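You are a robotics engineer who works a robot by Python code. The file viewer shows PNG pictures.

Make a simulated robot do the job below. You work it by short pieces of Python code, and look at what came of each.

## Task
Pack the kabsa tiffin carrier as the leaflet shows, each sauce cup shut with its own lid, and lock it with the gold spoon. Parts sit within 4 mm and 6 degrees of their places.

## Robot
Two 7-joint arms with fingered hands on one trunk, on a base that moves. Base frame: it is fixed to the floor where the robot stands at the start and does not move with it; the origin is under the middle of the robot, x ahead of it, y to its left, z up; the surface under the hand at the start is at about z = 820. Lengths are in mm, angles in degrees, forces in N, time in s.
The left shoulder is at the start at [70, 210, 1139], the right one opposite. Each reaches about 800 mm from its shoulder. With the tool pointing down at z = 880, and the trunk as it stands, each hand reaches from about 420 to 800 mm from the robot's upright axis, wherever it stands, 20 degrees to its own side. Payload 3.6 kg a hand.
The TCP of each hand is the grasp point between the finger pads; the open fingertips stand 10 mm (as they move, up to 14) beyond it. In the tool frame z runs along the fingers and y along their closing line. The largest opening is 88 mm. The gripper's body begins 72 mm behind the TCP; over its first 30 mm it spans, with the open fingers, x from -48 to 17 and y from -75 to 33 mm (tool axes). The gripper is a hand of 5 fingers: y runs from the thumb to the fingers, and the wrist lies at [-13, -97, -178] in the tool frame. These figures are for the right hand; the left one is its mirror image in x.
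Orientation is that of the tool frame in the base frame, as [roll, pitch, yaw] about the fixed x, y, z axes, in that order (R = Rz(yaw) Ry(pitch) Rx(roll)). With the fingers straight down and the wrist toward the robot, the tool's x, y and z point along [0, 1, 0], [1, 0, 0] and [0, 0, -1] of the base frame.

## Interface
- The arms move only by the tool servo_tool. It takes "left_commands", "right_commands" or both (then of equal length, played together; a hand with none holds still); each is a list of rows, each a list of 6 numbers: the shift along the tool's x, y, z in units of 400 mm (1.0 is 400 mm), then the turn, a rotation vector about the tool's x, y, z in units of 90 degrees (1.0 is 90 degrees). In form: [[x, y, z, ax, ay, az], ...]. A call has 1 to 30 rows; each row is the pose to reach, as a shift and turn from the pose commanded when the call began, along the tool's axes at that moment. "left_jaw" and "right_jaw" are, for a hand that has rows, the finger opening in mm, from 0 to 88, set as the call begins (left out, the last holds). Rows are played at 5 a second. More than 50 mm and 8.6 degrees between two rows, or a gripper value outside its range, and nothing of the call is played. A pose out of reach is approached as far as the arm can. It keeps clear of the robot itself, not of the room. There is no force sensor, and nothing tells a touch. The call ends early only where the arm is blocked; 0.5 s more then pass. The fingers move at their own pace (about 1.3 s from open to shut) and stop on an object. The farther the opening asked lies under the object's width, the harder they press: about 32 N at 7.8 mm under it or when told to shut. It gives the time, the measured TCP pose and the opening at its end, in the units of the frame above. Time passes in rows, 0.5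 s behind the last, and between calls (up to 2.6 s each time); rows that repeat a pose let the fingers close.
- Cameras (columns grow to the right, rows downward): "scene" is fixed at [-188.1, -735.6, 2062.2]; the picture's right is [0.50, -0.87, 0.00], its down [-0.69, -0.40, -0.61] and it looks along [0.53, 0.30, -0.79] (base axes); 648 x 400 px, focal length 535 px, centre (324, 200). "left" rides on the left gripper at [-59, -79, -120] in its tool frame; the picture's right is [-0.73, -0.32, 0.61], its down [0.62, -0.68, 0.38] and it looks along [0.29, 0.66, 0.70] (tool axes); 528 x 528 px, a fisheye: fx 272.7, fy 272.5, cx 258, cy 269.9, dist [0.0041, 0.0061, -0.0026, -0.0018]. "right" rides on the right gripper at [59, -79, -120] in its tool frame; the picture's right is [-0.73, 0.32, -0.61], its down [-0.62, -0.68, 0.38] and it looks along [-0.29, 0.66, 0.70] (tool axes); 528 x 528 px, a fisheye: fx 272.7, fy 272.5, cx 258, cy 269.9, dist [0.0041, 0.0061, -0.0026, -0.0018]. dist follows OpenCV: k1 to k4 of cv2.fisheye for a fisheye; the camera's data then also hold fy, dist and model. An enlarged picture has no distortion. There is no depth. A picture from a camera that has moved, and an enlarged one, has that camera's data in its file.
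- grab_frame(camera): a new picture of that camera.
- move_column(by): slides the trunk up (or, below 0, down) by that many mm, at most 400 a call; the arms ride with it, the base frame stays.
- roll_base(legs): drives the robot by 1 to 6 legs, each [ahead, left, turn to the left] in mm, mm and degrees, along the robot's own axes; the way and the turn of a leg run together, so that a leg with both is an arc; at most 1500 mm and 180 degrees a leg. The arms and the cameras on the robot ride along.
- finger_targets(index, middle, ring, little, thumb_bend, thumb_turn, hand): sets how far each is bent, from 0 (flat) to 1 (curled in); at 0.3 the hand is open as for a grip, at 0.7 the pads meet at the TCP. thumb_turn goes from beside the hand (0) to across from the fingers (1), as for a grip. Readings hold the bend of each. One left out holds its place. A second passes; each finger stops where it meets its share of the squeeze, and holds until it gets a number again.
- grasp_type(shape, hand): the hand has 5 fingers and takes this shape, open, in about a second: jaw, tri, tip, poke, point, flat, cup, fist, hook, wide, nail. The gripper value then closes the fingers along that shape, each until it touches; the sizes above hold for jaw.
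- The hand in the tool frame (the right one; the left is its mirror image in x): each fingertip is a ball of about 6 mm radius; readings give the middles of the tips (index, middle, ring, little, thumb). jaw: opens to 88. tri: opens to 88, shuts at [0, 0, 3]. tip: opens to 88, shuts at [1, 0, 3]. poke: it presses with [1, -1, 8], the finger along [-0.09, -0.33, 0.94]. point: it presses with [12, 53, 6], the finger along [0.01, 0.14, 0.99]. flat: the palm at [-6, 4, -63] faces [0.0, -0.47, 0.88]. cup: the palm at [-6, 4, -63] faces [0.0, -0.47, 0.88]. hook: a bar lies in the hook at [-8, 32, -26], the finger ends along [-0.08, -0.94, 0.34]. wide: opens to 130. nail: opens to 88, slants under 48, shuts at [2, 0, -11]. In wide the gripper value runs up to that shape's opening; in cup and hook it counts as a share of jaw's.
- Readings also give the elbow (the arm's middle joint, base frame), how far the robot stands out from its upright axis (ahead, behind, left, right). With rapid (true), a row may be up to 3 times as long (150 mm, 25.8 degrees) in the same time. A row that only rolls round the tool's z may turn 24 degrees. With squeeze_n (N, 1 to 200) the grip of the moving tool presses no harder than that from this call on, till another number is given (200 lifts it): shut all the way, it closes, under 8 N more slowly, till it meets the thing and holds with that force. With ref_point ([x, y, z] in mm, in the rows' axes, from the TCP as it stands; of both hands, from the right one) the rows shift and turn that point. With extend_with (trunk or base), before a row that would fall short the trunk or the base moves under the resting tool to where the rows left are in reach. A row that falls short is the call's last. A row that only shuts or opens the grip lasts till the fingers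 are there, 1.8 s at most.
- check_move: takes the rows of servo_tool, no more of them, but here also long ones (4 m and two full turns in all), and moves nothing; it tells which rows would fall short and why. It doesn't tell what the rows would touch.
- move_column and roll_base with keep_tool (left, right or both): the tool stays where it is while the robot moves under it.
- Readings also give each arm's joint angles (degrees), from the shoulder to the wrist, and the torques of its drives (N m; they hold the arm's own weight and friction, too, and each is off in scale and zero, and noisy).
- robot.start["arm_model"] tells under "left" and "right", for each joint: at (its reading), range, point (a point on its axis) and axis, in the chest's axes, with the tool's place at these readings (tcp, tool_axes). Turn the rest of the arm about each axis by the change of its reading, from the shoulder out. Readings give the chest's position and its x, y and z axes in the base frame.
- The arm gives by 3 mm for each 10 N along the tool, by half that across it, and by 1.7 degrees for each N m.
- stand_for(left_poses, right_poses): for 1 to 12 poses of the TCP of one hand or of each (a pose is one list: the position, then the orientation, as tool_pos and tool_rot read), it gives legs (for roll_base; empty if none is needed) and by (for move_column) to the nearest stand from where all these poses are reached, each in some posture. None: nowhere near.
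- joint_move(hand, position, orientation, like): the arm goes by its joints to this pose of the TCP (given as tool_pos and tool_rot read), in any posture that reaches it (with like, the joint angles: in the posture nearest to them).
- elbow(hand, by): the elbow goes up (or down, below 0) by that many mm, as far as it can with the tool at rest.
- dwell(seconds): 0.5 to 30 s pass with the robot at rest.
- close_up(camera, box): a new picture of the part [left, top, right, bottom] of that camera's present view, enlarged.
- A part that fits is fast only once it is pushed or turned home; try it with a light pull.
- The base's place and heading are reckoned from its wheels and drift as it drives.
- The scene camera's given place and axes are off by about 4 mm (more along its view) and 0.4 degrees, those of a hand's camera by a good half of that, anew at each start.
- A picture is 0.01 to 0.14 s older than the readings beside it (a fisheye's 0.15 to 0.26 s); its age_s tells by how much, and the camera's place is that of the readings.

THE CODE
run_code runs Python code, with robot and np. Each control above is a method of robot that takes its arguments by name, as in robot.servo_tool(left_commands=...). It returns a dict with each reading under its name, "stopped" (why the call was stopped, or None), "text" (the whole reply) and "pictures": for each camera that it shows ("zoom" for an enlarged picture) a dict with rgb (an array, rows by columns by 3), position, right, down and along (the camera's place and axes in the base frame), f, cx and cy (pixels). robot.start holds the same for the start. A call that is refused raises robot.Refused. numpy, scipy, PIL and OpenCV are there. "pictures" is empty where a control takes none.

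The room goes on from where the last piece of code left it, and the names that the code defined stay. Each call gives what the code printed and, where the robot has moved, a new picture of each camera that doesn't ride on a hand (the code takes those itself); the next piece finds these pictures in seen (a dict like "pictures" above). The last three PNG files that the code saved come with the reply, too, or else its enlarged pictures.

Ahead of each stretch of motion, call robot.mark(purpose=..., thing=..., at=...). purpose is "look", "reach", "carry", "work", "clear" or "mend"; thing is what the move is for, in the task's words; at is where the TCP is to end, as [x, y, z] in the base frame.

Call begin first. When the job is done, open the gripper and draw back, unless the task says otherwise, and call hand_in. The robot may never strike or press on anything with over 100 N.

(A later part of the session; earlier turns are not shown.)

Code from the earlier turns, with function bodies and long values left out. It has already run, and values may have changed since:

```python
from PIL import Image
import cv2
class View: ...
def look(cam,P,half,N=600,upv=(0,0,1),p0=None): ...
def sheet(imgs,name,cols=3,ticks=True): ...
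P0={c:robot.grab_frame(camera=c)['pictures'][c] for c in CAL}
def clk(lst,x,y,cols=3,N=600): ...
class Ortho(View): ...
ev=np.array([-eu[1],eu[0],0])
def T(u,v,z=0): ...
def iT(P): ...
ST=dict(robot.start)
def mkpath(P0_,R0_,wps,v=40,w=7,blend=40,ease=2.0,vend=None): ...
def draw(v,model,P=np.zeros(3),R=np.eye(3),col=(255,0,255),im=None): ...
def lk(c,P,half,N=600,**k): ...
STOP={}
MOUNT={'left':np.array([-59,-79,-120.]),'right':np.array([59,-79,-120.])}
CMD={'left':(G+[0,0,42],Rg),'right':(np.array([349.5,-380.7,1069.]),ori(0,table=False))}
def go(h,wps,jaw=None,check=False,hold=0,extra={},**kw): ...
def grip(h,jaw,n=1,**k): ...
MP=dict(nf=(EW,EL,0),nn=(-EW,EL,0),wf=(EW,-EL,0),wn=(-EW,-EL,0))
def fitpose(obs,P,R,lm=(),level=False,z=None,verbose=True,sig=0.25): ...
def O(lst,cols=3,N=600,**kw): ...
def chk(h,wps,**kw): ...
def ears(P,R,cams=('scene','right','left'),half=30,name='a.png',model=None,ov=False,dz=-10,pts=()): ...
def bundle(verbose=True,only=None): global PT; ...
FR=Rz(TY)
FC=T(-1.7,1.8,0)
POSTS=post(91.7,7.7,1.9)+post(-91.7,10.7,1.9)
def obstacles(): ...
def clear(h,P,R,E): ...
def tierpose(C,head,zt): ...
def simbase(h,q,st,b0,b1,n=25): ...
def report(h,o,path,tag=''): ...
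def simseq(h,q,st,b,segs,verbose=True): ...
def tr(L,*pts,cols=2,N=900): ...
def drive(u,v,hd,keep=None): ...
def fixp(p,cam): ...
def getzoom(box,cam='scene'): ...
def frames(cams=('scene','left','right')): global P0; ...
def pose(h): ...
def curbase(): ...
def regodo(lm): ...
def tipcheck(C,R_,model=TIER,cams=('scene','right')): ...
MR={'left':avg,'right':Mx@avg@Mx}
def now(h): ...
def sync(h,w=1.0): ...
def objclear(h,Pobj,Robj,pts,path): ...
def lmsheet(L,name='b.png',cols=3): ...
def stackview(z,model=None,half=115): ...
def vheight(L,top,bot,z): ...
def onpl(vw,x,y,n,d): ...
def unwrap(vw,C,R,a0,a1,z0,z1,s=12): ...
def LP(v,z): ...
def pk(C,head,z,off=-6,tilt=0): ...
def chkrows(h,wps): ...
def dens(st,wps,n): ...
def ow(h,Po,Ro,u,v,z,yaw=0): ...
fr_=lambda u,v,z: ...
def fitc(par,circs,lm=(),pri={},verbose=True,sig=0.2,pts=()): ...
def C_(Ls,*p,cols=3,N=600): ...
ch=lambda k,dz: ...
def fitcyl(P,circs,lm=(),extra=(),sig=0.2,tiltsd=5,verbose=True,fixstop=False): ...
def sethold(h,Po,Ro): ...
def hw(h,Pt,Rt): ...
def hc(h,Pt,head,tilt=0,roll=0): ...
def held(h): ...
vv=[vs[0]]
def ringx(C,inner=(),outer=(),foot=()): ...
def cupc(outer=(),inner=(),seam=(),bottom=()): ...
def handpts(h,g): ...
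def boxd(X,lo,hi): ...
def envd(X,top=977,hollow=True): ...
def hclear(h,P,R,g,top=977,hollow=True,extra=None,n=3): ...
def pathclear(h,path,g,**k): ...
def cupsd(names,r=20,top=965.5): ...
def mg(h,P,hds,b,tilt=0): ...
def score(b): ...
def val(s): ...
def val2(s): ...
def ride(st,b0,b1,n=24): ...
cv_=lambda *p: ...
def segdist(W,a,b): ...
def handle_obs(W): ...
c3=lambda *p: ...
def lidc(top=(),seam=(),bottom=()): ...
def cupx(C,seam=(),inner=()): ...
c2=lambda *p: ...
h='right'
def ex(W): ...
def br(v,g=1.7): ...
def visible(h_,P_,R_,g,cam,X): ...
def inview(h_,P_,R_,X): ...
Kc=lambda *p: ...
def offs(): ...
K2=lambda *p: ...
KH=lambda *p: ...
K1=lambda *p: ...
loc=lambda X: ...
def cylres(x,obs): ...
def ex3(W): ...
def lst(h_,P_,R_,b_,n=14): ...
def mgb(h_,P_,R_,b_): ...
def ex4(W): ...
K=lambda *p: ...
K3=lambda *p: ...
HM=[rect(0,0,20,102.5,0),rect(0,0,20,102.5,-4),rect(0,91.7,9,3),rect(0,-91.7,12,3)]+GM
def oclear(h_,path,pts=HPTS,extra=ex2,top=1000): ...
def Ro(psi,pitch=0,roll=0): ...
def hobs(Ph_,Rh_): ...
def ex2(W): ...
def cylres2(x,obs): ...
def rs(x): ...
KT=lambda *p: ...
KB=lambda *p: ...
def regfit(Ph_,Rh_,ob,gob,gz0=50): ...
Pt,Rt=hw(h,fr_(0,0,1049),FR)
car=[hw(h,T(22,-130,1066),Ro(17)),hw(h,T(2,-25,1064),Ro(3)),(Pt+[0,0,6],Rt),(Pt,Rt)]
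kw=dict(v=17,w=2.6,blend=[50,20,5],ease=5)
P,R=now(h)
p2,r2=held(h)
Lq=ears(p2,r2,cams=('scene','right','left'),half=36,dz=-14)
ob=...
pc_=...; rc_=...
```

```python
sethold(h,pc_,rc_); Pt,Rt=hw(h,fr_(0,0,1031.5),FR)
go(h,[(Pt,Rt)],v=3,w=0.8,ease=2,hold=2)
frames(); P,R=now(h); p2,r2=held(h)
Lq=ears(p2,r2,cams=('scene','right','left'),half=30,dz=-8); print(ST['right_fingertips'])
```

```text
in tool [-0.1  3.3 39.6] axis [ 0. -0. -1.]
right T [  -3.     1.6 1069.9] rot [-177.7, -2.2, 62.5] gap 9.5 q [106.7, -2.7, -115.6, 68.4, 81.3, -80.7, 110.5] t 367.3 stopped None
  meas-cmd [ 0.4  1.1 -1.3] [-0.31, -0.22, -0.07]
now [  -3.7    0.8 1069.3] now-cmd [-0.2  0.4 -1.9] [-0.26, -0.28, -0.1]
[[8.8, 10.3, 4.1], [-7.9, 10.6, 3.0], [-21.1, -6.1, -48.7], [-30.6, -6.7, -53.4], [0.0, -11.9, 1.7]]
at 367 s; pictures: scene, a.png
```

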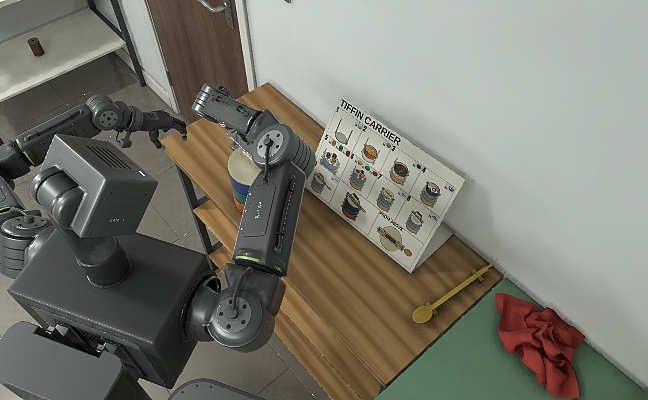

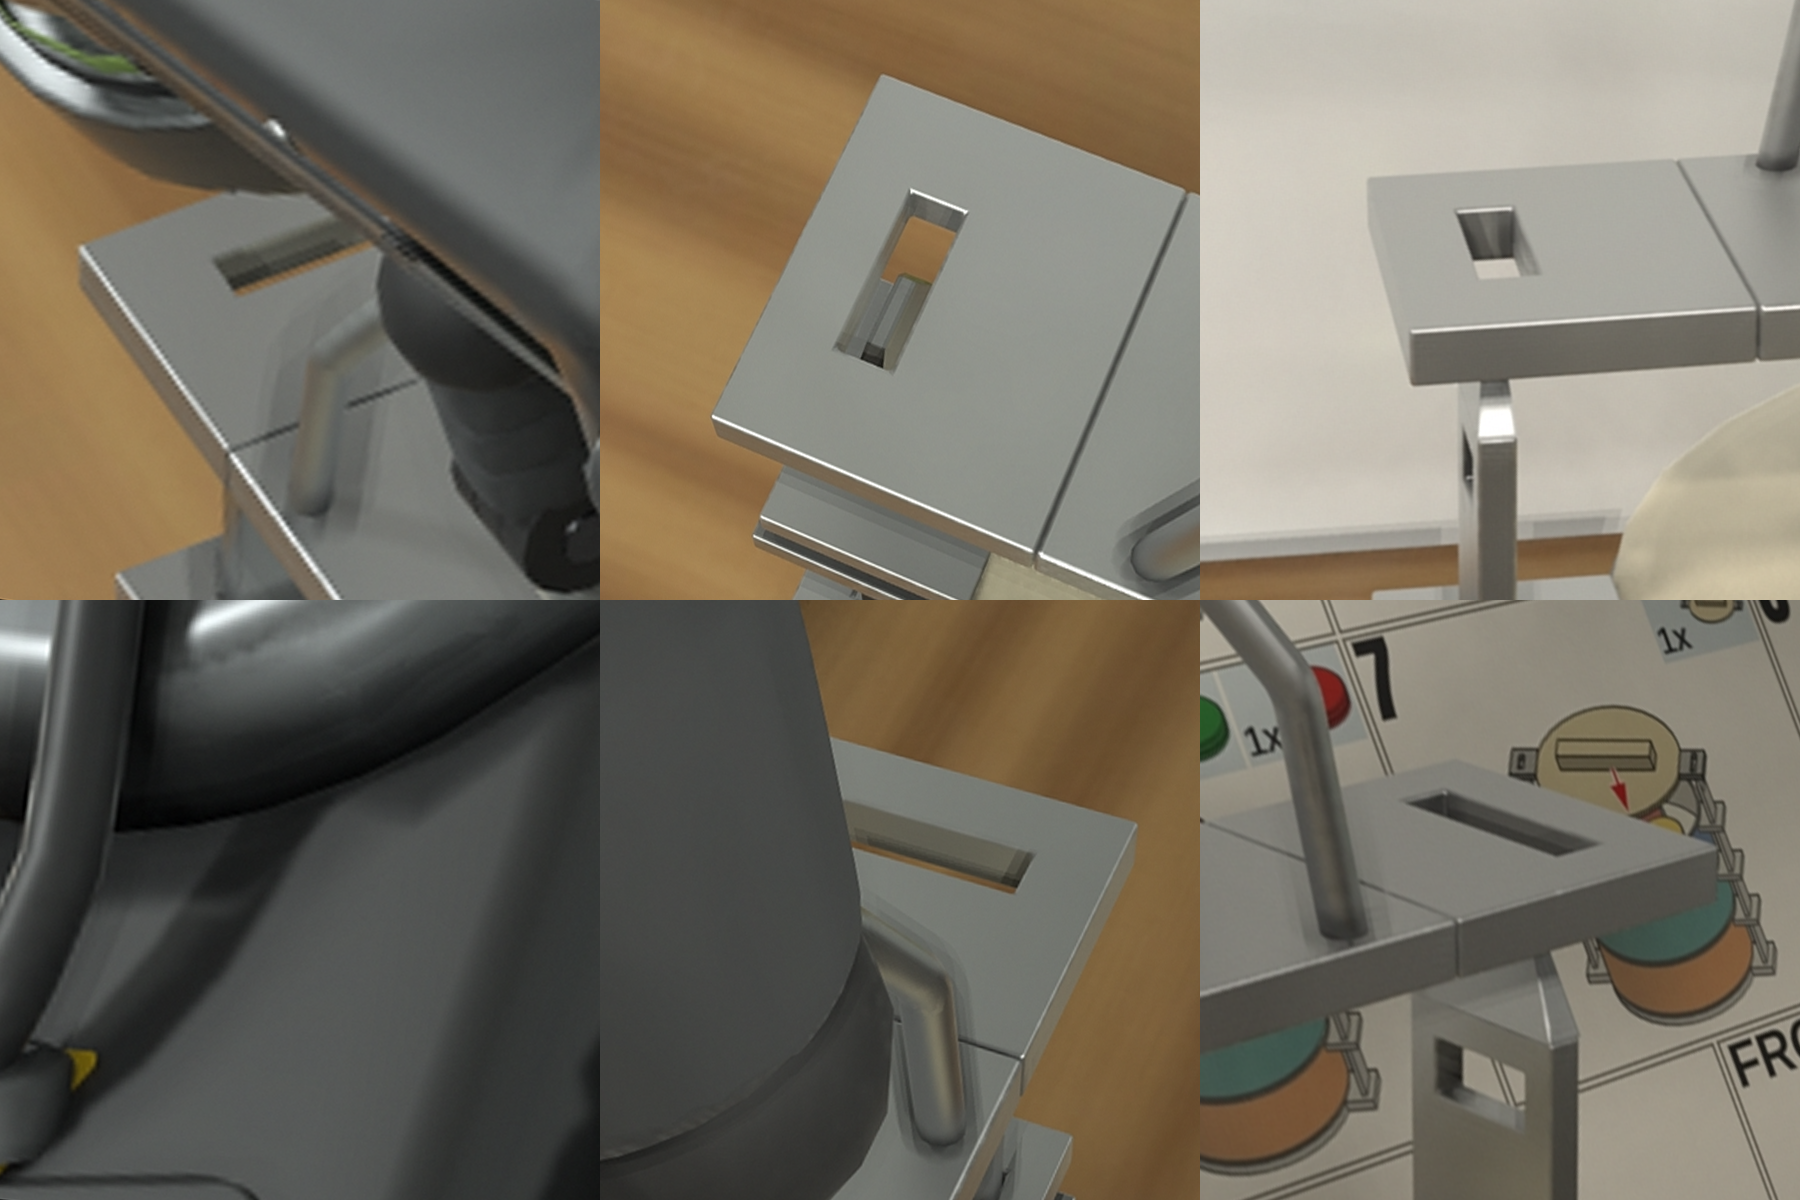

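```python
ob=O(Lq,hnf=[(882,74),(1367,178)],hnn=[(712,416),(1410,331),(79,247)],hwf=[(1457,759)],hwn=[(1137,824),(1718,850)],s_nfo=[(910,189),(1454,210)],s_nfi=[(969,210),(1515,208)],s_nno=[(833,350),(210,260)],s_nni=[(894,374),(1542,274),(236,296)],s_wfo=[(1445,791)],s_wfi=[(1402,802)],s_wno=[(1037,852),(1603,844)],s_wni=[(1016,892),(1559,856)])
pc_,rc_=fitpose(ob,p2,r2,lm=O(Lq,nt_fo=[(901,274)],nt_fi=[(917,280)],nt_no=[(868,342)],nt_ni=[(884,347)],nb_no=[(1479,440)],nb_ni=[(1517,438)],wb_ni=[(1553,1047)],wb_no=[(1578,1038)],wb_fi=[(1413,996)]))
offs()
```

```text
pose [  -1.8    1.  1032.3] roll,pitch,yaw [-0.61, -0.08, -0.08] sd [0.13, 0.12, 0.13, 0.12, 0.28, 0.08] 
 res [0.1, -0.2, 0.0, -0.2, -0.2, 0.1, 0.1, -0.1, -0.2, 0.2, -0.2, 0.1, 0.2, -0.2, 0.2, -0.3, -0.0, 0.1, 0.1, 0.0, -0.3, 0.2, -0.2, -0.2, 0.1, -0.2, 0.1, 0.2, -0.2, -0.3, -0.1, 0.0, 0.2, 0.3, 0.2, 0.0, -0.1, 0.1, -0.2, 0.0, 0.2, 0.1, -0.2, 0.1, -0.1, 0.1, -0.0, 0.0, 0.2, 0.2, 0.1, -0.0, 0.3, 0.2, 0.2, 0.2, 0.2, 0.2, -0.3, 0.1, 0.0, 0.1, -0.2, -0.4] [('left', [0.29, -1.8, 0.32, 0.08, -0.04, -0.07]), ('right', [0.88, -0.42, 0.06, 0.02, 0.06, -0.07])]
off [  -0.1   -0.8 1032.3] n [  -0.    -0.8 1031.3] w [  -0.3   -0.8 1033.3] in tool [-1.   3.2 36.9]
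at 367 s; pictures: none, as the robot has not moved
```

```python
P,R=CMD[h]; P1=P+0.6*ev-[0,0,1.5]
go(h,[(P1,R),(P1-[0,0,19],R)],v=2.4,blend=0.5,ease=1,hold=1)
frames(); P,R=now(h); p2=fr_(0,0,1012); r2=FR
Lq=ears(p2,r2,cams=('scene','right','left'),half=30,dz=0); print(ST['right_fingertips'])
```

```text
right T [  -2.7    2.1 1049.8] rot [-177.7, -2.3, 62.5] gap 9.5 q [103.9, -2.5, -115.1, 68.5, 78.4, -80.6, 111.7] t 369.5 stopped None
  meas-cmd [ 0.7  1.  -0.9] [-0.21, -0.23, -0.07]
now [  -4.     1.7 1050.9] now-cmd [-0.6  0.7  0.2] [-0.19, -0.33, -0.1]
[[8.8, 10.3, 4.1], [-7.9, 10.6, 3.0], [-21.1, -6.1, -48.7], [-30.6, -6.7, -53.4], [0.0, -11.9, 1.7]]
at 370 s; pictures: scene, a.png
```

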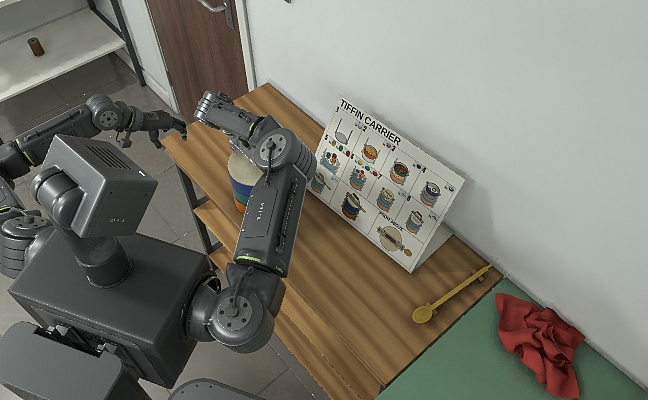

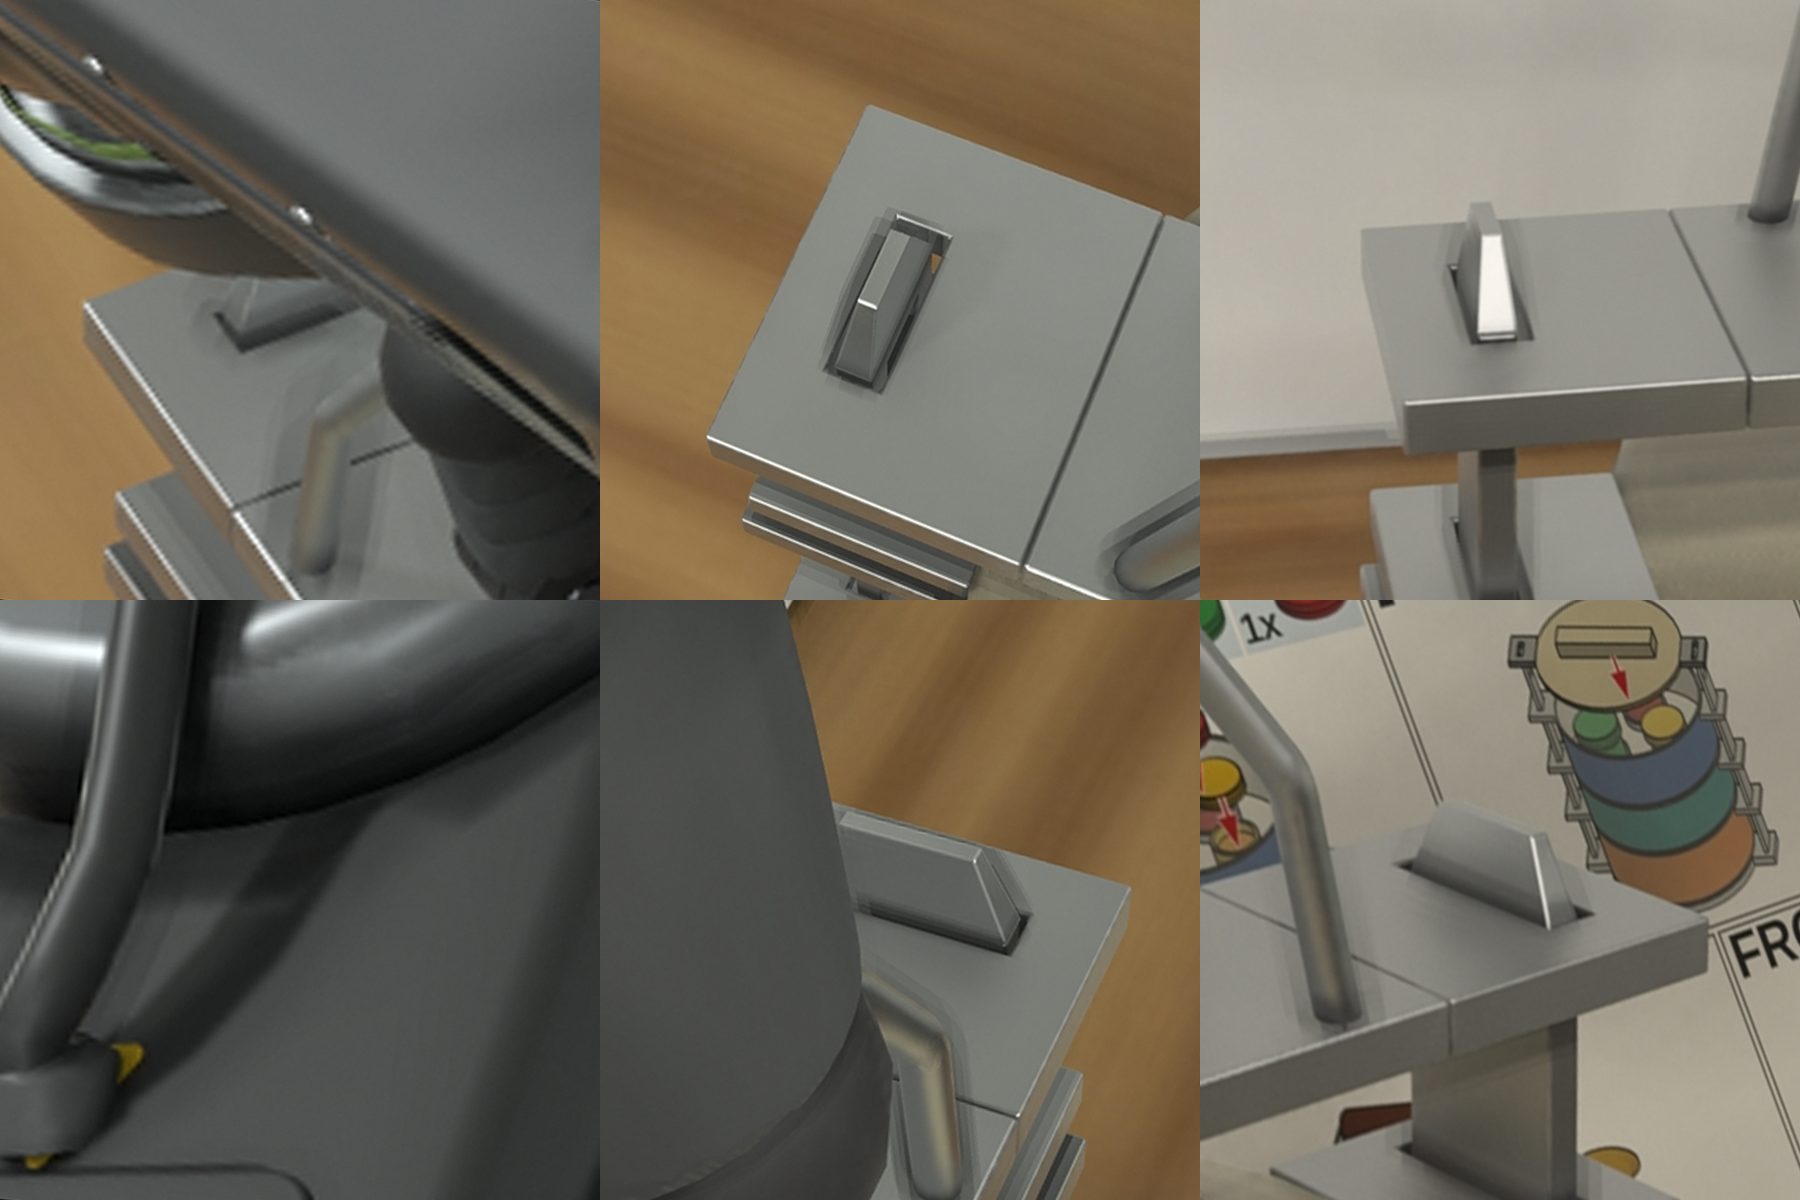

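```python
P,R=CMD[h]
go(h,[(P-[0,0,14.5],R)],v=3,ease=1.5)
robot.mark(purpose='clear',thing='handle',at=(P+[0,0,35]).tolist())
grip(h,38,n=1)
frames(); P,R=now(h); p2=fr_(0,0,999.3)
Lq=ears(p2,r2,cams=('scene','right','left'),half=30,dz=0); sheet([lk('left',fr_(0,0,1010),110,N=990),lk('right',P,60,N=990)],'b.png',2)
```

```text
right T [  -3.2    1.7 1037.5] rot [-177.8, -2.2, 62.5] gap 13.5 q [102.4, -2.9, -115.5, 67.8, 77.3, -79.9, 112.2] t 371.5 stopped None
  meas-cmd [0.3 0.7 1.3] [-0.32, -0.32, -0.07]
right T [  -3.     1.9 1037.8] rot [-177.9, -2.2, 62.5] gap 37.2 q [102.3, -3.1, -115.5, 67.5, 77.4, -80.0, 112.1] t 372.3 stopped None
[[7.8, 25.1, 2.9], [-8.3, 24.9, 3.2], [-20.9, -5.5, -47.0], [-30.5, -7.2, -52.3], [0.4, -26.8, 2.2]]
now [  -3.8    1.3 1037.2] now-cmd [-0.4  0.2  1.1] [-0.38, -0.39, -0.12]
at 372 s; pictures: scene, a.png, b.png
```

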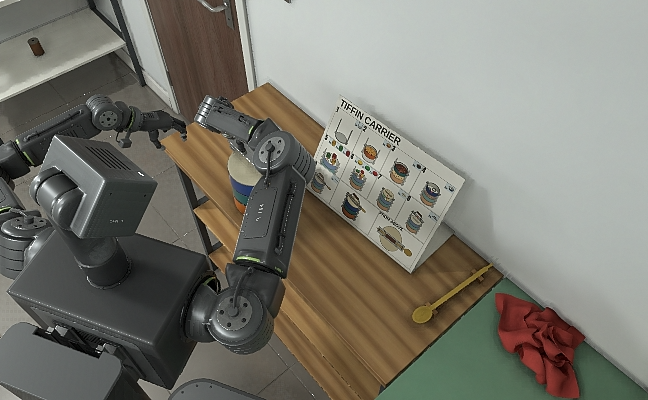

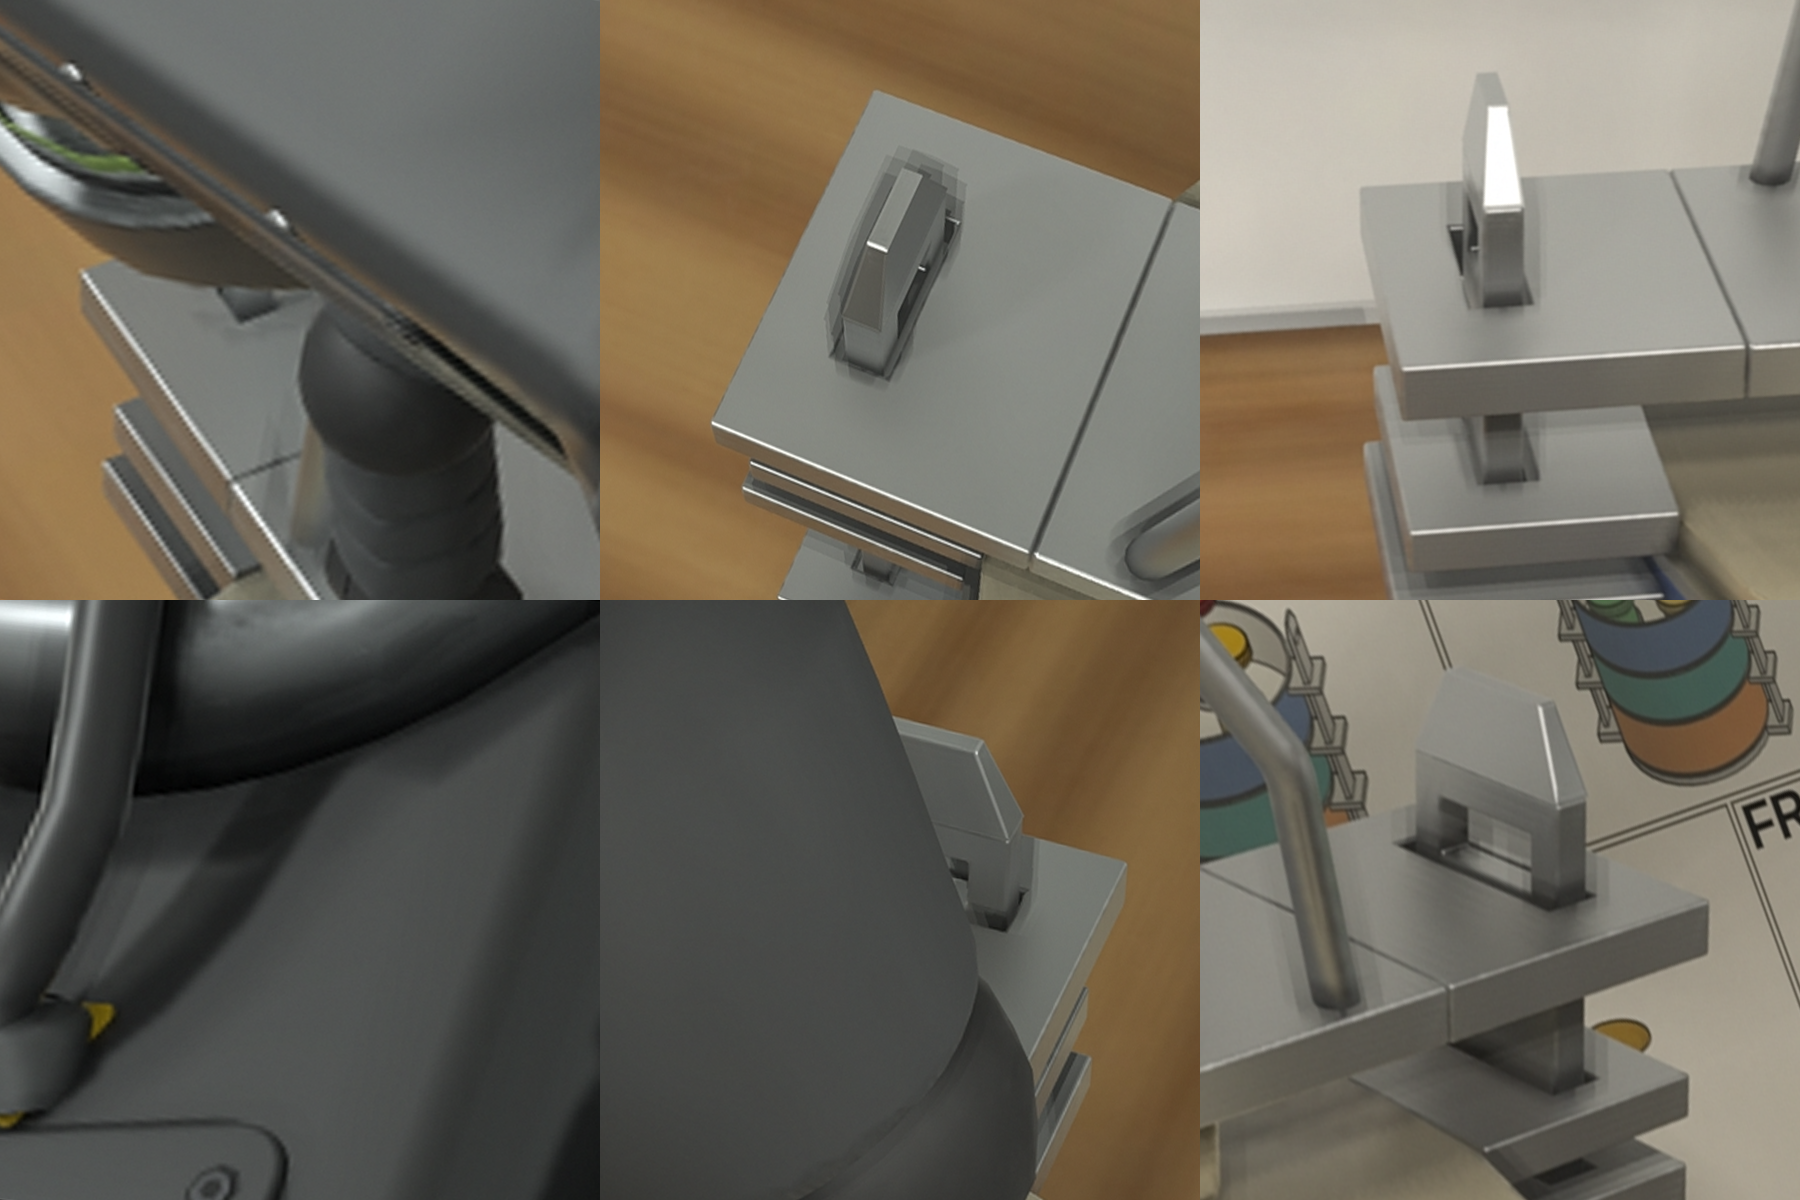

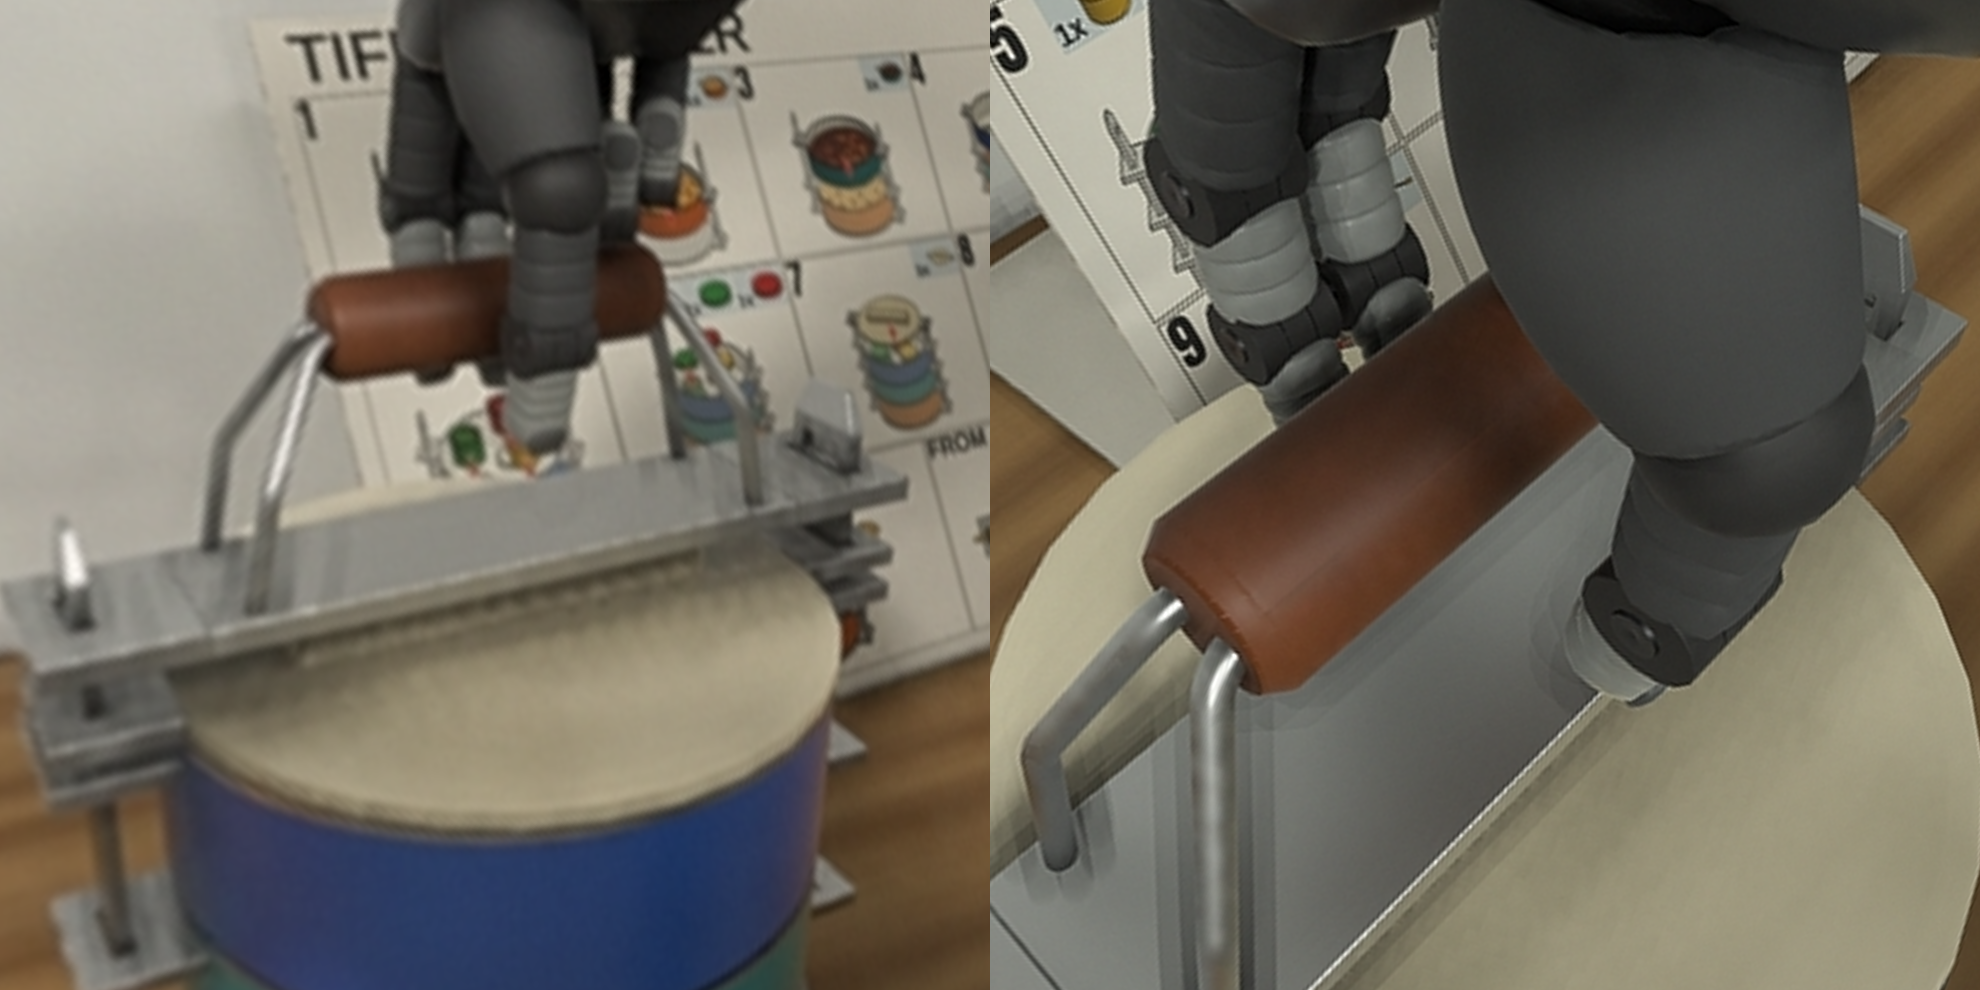

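```python
import inspect
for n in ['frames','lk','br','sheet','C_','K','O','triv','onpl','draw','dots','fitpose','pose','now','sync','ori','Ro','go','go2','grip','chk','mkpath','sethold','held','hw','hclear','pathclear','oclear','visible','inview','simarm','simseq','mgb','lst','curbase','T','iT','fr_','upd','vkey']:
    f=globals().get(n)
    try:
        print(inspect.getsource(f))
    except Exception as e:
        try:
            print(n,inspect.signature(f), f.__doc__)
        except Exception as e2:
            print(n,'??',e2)
```

```text
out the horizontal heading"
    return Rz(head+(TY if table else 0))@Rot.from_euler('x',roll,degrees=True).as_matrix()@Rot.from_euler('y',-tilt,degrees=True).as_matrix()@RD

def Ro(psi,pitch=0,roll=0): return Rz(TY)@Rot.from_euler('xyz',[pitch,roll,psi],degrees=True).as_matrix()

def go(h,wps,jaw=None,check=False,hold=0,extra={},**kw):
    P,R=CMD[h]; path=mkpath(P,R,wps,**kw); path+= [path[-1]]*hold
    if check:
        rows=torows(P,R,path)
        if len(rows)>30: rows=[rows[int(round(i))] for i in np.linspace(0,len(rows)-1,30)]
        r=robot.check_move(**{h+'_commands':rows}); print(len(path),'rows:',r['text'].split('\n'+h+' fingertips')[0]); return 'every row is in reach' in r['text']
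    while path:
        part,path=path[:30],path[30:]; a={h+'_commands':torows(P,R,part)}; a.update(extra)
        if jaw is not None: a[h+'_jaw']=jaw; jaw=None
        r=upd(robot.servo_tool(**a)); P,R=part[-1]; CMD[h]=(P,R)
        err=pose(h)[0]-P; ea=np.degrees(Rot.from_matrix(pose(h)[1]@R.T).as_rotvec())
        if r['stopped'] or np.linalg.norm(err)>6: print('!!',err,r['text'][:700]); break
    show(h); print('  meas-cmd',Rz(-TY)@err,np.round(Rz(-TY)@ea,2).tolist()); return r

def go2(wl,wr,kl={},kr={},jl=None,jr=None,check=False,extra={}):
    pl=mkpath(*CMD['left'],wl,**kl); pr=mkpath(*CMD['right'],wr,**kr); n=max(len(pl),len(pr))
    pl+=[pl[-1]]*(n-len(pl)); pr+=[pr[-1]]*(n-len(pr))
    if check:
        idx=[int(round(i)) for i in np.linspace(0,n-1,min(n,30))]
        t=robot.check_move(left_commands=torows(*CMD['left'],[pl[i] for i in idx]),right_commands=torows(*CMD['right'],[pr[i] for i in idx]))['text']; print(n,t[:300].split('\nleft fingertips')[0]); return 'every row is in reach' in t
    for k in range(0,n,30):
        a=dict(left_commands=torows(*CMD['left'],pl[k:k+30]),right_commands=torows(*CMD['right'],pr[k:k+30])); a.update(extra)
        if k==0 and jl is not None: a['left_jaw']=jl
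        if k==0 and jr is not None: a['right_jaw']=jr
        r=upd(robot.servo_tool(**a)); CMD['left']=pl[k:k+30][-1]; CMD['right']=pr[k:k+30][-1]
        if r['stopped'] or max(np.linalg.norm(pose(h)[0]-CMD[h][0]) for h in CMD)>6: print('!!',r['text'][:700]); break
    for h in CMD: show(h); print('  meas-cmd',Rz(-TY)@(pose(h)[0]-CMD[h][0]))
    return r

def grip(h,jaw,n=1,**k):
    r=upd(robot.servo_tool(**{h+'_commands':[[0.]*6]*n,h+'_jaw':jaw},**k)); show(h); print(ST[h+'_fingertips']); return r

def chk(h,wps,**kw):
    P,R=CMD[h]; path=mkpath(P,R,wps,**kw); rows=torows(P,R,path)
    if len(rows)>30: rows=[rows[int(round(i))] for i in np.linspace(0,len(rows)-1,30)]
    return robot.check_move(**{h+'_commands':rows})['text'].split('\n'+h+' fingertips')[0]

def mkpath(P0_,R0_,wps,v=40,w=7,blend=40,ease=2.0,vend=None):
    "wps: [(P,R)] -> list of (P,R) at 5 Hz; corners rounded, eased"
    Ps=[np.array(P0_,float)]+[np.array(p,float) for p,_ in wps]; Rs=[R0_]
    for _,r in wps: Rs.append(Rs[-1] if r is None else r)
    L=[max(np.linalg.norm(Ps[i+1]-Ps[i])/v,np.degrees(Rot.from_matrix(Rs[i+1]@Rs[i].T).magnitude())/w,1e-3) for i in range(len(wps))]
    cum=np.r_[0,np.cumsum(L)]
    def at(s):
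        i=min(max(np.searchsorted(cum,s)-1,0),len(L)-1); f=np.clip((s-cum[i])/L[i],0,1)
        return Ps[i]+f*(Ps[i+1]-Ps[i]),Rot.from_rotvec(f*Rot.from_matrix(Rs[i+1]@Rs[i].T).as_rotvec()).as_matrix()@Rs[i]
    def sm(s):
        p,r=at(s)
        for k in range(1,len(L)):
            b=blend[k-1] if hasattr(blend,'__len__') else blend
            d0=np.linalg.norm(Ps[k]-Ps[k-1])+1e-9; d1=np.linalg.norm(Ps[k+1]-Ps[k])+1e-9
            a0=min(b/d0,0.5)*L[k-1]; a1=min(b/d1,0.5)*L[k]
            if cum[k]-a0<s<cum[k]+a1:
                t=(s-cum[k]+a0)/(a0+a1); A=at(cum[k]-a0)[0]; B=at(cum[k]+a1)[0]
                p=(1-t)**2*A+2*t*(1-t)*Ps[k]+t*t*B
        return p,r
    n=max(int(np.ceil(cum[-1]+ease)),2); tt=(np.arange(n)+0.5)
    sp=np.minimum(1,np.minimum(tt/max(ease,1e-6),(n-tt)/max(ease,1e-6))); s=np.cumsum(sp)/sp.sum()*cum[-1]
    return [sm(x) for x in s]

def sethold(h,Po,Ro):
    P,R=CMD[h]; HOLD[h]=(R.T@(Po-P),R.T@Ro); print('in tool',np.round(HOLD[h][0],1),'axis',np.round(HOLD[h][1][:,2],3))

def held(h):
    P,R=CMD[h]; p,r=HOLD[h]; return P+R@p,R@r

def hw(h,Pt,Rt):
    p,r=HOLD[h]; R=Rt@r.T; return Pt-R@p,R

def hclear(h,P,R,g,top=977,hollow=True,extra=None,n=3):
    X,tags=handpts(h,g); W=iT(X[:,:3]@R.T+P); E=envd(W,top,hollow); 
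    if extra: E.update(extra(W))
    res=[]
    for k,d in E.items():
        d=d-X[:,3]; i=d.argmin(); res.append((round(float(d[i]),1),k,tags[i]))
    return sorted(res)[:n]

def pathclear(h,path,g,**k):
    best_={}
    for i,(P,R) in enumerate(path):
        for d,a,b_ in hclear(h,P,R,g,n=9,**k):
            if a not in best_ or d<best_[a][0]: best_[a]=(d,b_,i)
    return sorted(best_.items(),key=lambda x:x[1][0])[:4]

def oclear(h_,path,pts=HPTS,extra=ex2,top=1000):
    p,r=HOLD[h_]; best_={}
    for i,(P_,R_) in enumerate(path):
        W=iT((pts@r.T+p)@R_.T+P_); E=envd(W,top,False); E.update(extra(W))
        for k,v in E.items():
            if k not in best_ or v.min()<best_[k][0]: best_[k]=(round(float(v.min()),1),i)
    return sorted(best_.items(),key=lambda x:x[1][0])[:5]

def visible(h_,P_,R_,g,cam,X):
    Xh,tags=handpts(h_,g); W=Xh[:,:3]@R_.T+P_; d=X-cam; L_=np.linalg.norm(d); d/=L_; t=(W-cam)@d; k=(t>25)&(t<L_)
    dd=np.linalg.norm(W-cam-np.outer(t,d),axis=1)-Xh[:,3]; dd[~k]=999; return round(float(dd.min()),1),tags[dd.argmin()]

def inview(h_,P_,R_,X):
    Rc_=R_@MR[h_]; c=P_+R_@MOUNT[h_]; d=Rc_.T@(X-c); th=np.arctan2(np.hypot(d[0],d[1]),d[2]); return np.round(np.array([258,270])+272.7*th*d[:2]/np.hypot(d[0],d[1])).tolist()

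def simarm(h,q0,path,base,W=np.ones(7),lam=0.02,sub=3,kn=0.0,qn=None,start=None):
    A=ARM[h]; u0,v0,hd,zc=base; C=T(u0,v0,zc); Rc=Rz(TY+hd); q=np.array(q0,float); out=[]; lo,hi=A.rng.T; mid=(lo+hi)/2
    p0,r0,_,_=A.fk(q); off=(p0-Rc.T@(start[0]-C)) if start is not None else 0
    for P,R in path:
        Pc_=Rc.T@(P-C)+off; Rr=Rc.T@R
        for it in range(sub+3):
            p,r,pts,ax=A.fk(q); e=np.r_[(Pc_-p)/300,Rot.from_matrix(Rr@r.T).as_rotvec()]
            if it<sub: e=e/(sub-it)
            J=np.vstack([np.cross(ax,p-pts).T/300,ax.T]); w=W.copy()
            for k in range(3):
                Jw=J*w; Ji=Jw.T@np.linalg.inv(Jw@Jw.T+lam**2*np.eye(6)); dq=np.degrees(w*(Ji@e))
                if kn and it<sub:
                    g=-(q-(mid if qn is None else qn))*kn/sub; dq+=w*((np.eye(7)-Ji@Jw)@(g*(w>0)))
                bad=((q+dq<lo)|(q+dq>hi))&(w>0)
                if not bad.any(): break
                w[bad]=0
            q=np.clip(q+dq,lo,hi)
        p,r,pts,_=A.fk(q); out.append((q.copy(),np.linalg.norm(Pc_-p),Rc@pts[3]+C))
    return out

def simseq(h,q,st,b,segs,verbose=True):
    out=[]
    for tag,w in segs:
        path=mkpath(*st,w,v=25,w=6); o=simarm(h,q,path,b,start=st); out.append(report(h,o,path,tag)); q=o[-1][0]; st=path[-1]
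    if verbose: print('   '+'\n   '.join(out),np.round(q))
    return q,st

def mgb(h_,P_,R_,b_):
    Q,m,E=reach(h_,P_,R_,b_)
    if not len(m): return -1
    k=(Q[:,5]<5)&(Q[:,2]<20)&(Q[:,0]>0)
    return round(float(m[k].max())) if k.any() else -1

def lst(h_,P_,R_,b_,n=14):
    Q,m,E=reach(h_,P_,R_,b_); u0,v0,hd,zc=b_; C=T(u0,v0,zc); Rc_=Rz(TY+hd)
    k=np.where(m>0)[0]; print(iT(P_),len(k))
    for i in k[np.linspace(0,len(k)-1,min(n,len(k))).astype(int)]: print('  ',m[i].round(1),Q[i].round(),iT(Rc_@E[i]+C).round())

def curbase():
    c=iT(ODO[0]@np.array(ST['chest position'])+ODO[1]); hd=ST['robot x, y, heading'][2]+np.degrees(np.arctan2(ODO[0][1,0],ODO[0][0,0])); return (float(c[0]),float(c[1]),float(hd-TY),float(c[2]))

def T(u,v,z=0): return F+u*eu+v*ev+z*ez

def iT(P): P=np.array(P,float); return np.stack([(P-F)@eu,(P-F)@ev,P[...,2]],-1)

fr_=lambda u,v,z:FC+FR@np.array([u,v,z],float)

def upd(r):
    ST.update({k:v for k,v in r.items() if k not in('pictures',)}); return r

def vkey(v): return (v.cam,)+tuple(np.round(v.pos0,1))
at 372 s; pictures: none, as the robot has not moved
```

```python
v_=frames(['left'])
print(type(v_))
vv=v_['left'] if isinstance(v_,dict) else v_[0]
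print(type(vv))
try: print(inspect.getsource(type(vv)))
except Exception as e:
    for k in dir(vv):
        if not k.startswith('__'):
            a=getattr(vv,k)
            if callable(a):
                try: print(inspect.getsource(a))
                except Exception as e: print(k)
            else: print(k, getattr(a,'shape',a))
print({k:iT(v).round(1).tolist() for k,v in PT.items()})
print({k:np.round(v,1).tolist() for k,v in MP.items()})
print(STOP)
print(MOUNT, MR)
```

```text
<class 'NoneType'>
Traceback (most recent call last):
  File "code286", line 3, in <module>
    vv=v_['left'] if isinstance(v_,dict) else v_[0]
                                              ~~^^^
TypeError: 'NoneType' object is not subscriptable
at 372 s; pictures: none, as the robot has not moved
```

```python
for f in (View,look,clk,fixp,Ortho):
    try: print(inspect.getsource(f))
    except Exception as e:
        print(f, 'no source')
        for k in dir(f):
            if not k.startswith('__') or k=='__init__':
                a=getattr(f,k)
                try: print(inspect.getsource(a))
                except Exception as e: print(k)
print({k:iT(v).round(1).tolist() for k,v in PT.items()})
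print({k:np.round(v,1).tolist() for k,v in MP.items()})
print(list(STOP.items())[-4:])
print(MOUNT)
print(ST['text'][:1500])
```

```text
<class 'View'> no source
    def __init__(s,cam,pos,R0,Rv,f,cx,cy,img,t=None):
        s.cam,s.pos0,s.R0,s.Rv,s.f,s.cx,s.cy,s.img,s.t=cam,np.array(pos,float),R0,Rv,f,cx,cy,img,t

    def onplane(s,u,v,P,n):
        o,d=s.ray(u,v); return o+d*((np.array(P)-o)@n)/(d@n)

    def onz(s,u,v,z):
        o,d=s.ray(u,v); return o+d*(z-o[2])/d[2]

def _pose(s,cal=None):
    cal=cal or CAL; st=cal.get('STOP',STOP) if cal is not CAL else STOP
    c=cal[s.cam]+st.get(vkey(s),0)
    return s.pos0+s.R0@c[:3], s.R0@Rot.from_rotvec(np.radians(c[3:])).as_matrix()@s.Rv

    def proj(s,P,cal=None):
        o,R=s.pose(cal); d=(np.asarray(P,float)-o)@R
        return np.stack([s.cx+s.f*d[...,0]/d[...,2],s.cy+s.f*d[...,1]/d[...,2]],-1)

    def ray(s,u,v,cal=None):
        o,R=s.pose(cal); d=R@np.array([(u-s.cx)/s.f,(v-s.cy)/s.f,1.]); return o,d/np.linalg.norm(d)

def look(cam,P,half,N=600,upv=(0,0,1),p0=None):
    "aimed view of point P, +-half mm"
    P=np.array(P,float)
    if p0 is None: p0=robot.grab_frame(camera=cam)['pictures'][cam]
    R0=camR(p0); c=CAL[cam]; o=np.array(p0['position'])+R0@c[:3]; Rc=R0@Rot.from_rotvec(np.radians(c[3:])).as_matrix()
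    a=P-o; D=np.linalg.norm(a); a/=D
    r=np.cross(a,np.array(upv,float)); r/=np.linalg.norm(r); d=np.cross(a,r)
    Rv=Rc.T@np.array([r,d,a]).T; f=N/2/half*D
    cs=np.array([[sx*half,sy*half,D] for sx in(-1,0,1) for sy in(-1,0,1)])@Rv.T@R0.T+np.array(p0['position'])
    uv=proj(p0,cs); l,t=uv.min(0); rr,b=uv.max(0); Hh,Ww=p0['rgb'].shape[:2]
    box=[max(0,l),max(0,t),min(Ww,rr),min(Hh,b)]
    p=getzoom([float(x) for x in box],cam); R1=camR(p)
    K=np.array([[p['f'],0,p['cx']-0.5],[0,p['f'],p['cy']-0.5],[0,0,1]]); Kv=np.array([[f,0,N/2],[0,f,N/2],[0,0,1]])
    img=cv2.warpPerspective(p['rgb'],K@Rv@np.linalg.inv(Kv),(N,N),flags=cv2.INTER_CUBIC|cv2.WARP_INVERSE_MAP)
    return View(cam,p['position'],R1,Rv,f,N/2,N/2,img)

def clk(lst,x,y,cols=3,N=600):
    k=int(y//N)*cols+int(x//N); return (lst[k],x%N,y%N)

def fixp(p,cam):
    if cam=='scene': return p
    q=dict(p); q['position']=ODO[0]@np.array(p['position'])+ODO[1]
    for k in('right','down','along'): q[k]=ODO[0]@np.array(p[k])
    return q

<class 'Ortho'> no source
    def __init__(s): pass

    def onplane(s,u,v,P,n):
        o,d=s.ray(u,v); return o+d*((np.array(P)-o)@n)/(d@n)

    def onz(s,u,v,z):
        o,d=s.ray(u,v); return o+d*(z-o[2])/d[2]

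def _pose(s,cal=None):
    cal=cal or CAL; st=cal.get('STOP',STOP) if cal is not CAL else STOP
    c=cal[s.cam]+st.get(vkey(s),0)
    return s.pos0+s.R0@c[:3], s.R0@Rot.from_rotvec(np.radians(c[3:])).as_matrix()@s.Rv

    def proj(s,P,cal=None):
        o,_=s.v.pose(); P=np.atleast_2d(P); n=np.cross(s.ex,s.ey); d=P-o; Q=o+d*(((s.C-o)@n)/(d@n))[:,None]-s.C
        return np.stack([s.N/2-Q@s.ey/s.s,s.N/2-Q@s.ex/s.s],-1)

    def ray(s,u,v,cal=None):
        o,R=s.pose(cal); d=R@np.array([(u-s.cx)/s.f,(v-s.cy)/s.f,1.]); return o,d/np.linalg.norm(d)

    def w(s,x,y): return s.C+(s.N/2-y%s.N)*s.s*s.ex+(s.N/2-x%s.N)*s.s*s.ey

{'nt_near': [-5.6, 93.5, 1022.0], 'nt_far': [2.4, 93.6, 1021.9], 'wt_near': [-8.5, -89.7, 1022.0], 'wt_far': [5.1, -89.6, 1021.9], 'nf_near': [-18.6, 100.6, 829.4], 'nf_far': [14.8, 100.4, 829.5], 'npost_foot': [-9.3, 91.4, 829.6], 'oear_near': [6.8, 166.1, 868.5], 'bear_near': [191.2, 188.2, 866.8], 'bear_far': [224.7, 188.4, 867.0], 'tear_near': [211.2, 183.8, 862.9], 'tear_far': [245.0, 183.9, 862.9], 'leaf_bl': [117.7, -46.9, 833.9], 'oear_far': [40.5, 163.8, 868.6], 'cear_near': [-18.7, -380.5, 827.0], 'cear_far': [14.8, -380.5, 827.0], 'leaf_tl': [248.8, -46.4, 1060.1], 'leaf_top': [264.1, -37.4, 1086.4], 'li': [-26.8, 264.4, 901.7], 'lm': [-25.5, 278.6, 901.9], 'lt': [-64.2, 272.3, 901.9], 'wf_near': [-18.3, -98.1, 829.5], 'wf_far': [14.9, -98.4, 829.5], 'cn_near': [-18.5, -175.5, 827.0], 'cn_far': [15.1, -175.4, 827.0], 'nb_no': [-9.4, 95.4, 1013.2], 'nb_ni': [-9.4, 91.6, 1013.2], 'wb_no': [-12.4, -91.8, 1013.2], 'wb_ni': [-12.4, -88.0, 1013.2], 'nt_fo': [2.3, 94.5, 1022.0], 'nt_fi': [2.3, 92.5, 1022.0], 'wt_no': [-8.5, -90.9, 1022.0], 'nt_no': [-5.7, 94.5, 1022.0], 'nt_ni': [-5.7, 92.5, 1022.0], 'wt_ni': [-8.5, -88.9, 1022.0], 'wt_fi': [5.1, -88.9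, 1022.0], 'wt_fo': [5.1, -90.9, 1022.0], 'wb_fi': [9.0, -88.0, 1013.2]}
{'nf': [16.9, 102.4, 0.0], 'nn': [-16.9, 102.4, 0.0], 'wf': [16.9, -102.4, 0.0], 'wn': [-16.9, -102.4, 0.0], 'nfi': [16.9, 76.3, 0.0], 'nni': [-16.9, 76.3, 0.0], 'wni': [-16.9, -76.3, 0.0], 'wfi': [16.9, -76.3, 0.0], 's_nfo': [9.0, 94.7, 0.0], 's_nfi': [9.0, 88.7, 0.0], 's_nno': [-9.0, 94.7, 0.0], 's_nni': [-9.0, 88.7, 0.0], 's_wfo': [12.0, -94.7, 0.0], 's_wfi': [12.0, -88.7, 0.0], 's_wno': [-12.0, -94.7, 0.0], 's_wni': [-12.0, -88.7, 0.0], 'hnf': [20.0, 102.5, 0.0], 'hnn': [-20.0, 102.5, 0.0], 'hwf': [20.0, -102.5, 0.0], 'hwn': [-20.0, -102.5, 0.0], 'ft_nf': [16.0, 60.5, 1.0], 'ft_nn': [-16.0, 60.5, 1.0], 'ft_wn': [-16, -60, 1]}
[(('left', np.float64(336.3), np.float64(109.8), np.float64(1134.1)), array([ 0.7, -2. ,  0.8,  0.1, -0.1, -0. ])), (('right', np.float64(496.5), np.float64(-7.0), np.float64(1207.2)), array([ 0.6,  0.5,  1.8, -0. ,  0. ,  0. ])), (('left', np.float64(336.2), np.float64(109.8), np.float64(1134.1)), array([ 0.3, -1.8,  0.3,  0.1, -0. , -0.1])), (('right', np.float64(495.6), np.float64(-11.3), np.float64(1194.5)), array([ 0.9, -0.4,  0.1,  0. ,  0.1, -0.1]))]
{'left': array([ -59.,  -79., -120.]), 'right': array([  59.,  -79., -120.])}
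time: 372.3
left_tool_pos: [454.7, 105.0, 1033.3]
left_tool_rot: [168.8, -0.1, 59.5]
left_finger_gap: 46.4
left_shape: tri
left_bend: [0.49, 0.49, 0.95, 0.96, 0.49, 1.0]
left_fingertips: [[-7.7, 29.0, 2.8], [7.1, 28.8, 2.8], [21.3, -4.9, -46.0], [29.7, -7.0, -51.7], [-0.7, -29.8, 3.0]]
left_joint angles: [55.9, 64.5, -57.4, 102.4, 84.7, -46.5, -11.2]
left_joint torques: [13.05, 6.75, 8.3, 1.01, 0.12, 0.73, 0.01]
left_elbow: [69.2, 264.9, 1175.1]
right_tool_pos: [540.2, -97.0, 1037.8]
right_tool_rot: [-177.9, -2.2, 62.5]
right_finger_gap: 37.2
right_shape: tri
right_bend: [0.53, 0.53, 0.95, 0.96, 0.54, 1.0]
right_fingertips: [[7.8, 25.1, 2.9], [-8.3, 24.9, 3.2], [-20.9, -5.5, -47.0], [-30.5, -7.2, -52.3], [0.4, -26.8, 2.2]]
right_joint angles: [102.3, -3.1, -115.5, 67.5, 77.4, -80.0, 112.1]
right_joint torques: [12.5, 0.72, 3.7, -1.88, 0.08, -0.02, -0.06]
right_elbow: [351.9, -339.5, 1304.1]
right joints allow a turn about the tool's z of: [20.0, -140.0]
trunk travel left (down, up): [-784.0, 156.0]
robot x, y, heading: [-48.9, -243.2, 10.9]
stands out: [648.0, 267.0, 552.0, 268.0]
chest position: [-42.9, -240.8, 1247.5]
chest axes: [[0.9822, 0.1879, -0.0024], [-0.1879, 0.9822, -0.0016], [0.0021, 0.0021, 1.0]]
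at 372 s; pictures: none, as the robot has not moved
```

```python
frames(['scene','left','right'])
Image.fromarray(np.hstack([cv2.resize(P0['scene']['rgb'],(855,528)),P0['left']['rgb'],P0['right']['rgb']])).save('a.png')
Lq=[lk('scene',T(75,-565,838),60,660),lk('scene',T(190,-572,838),80,660),lk('scene',T(295,-580,838),60,660)]
sheet(Lq,'b.png')
L2=[lk('left',fr_(0,91.7,1005),25,660),lk('left',fr_(0,-91.7,1005),25,660),lk('left',fr_(0,0,1005),130,660)]
sheet(L2,'c.png')
```

```text
at 372 s; pictures: a.png, b.png, c.png
```

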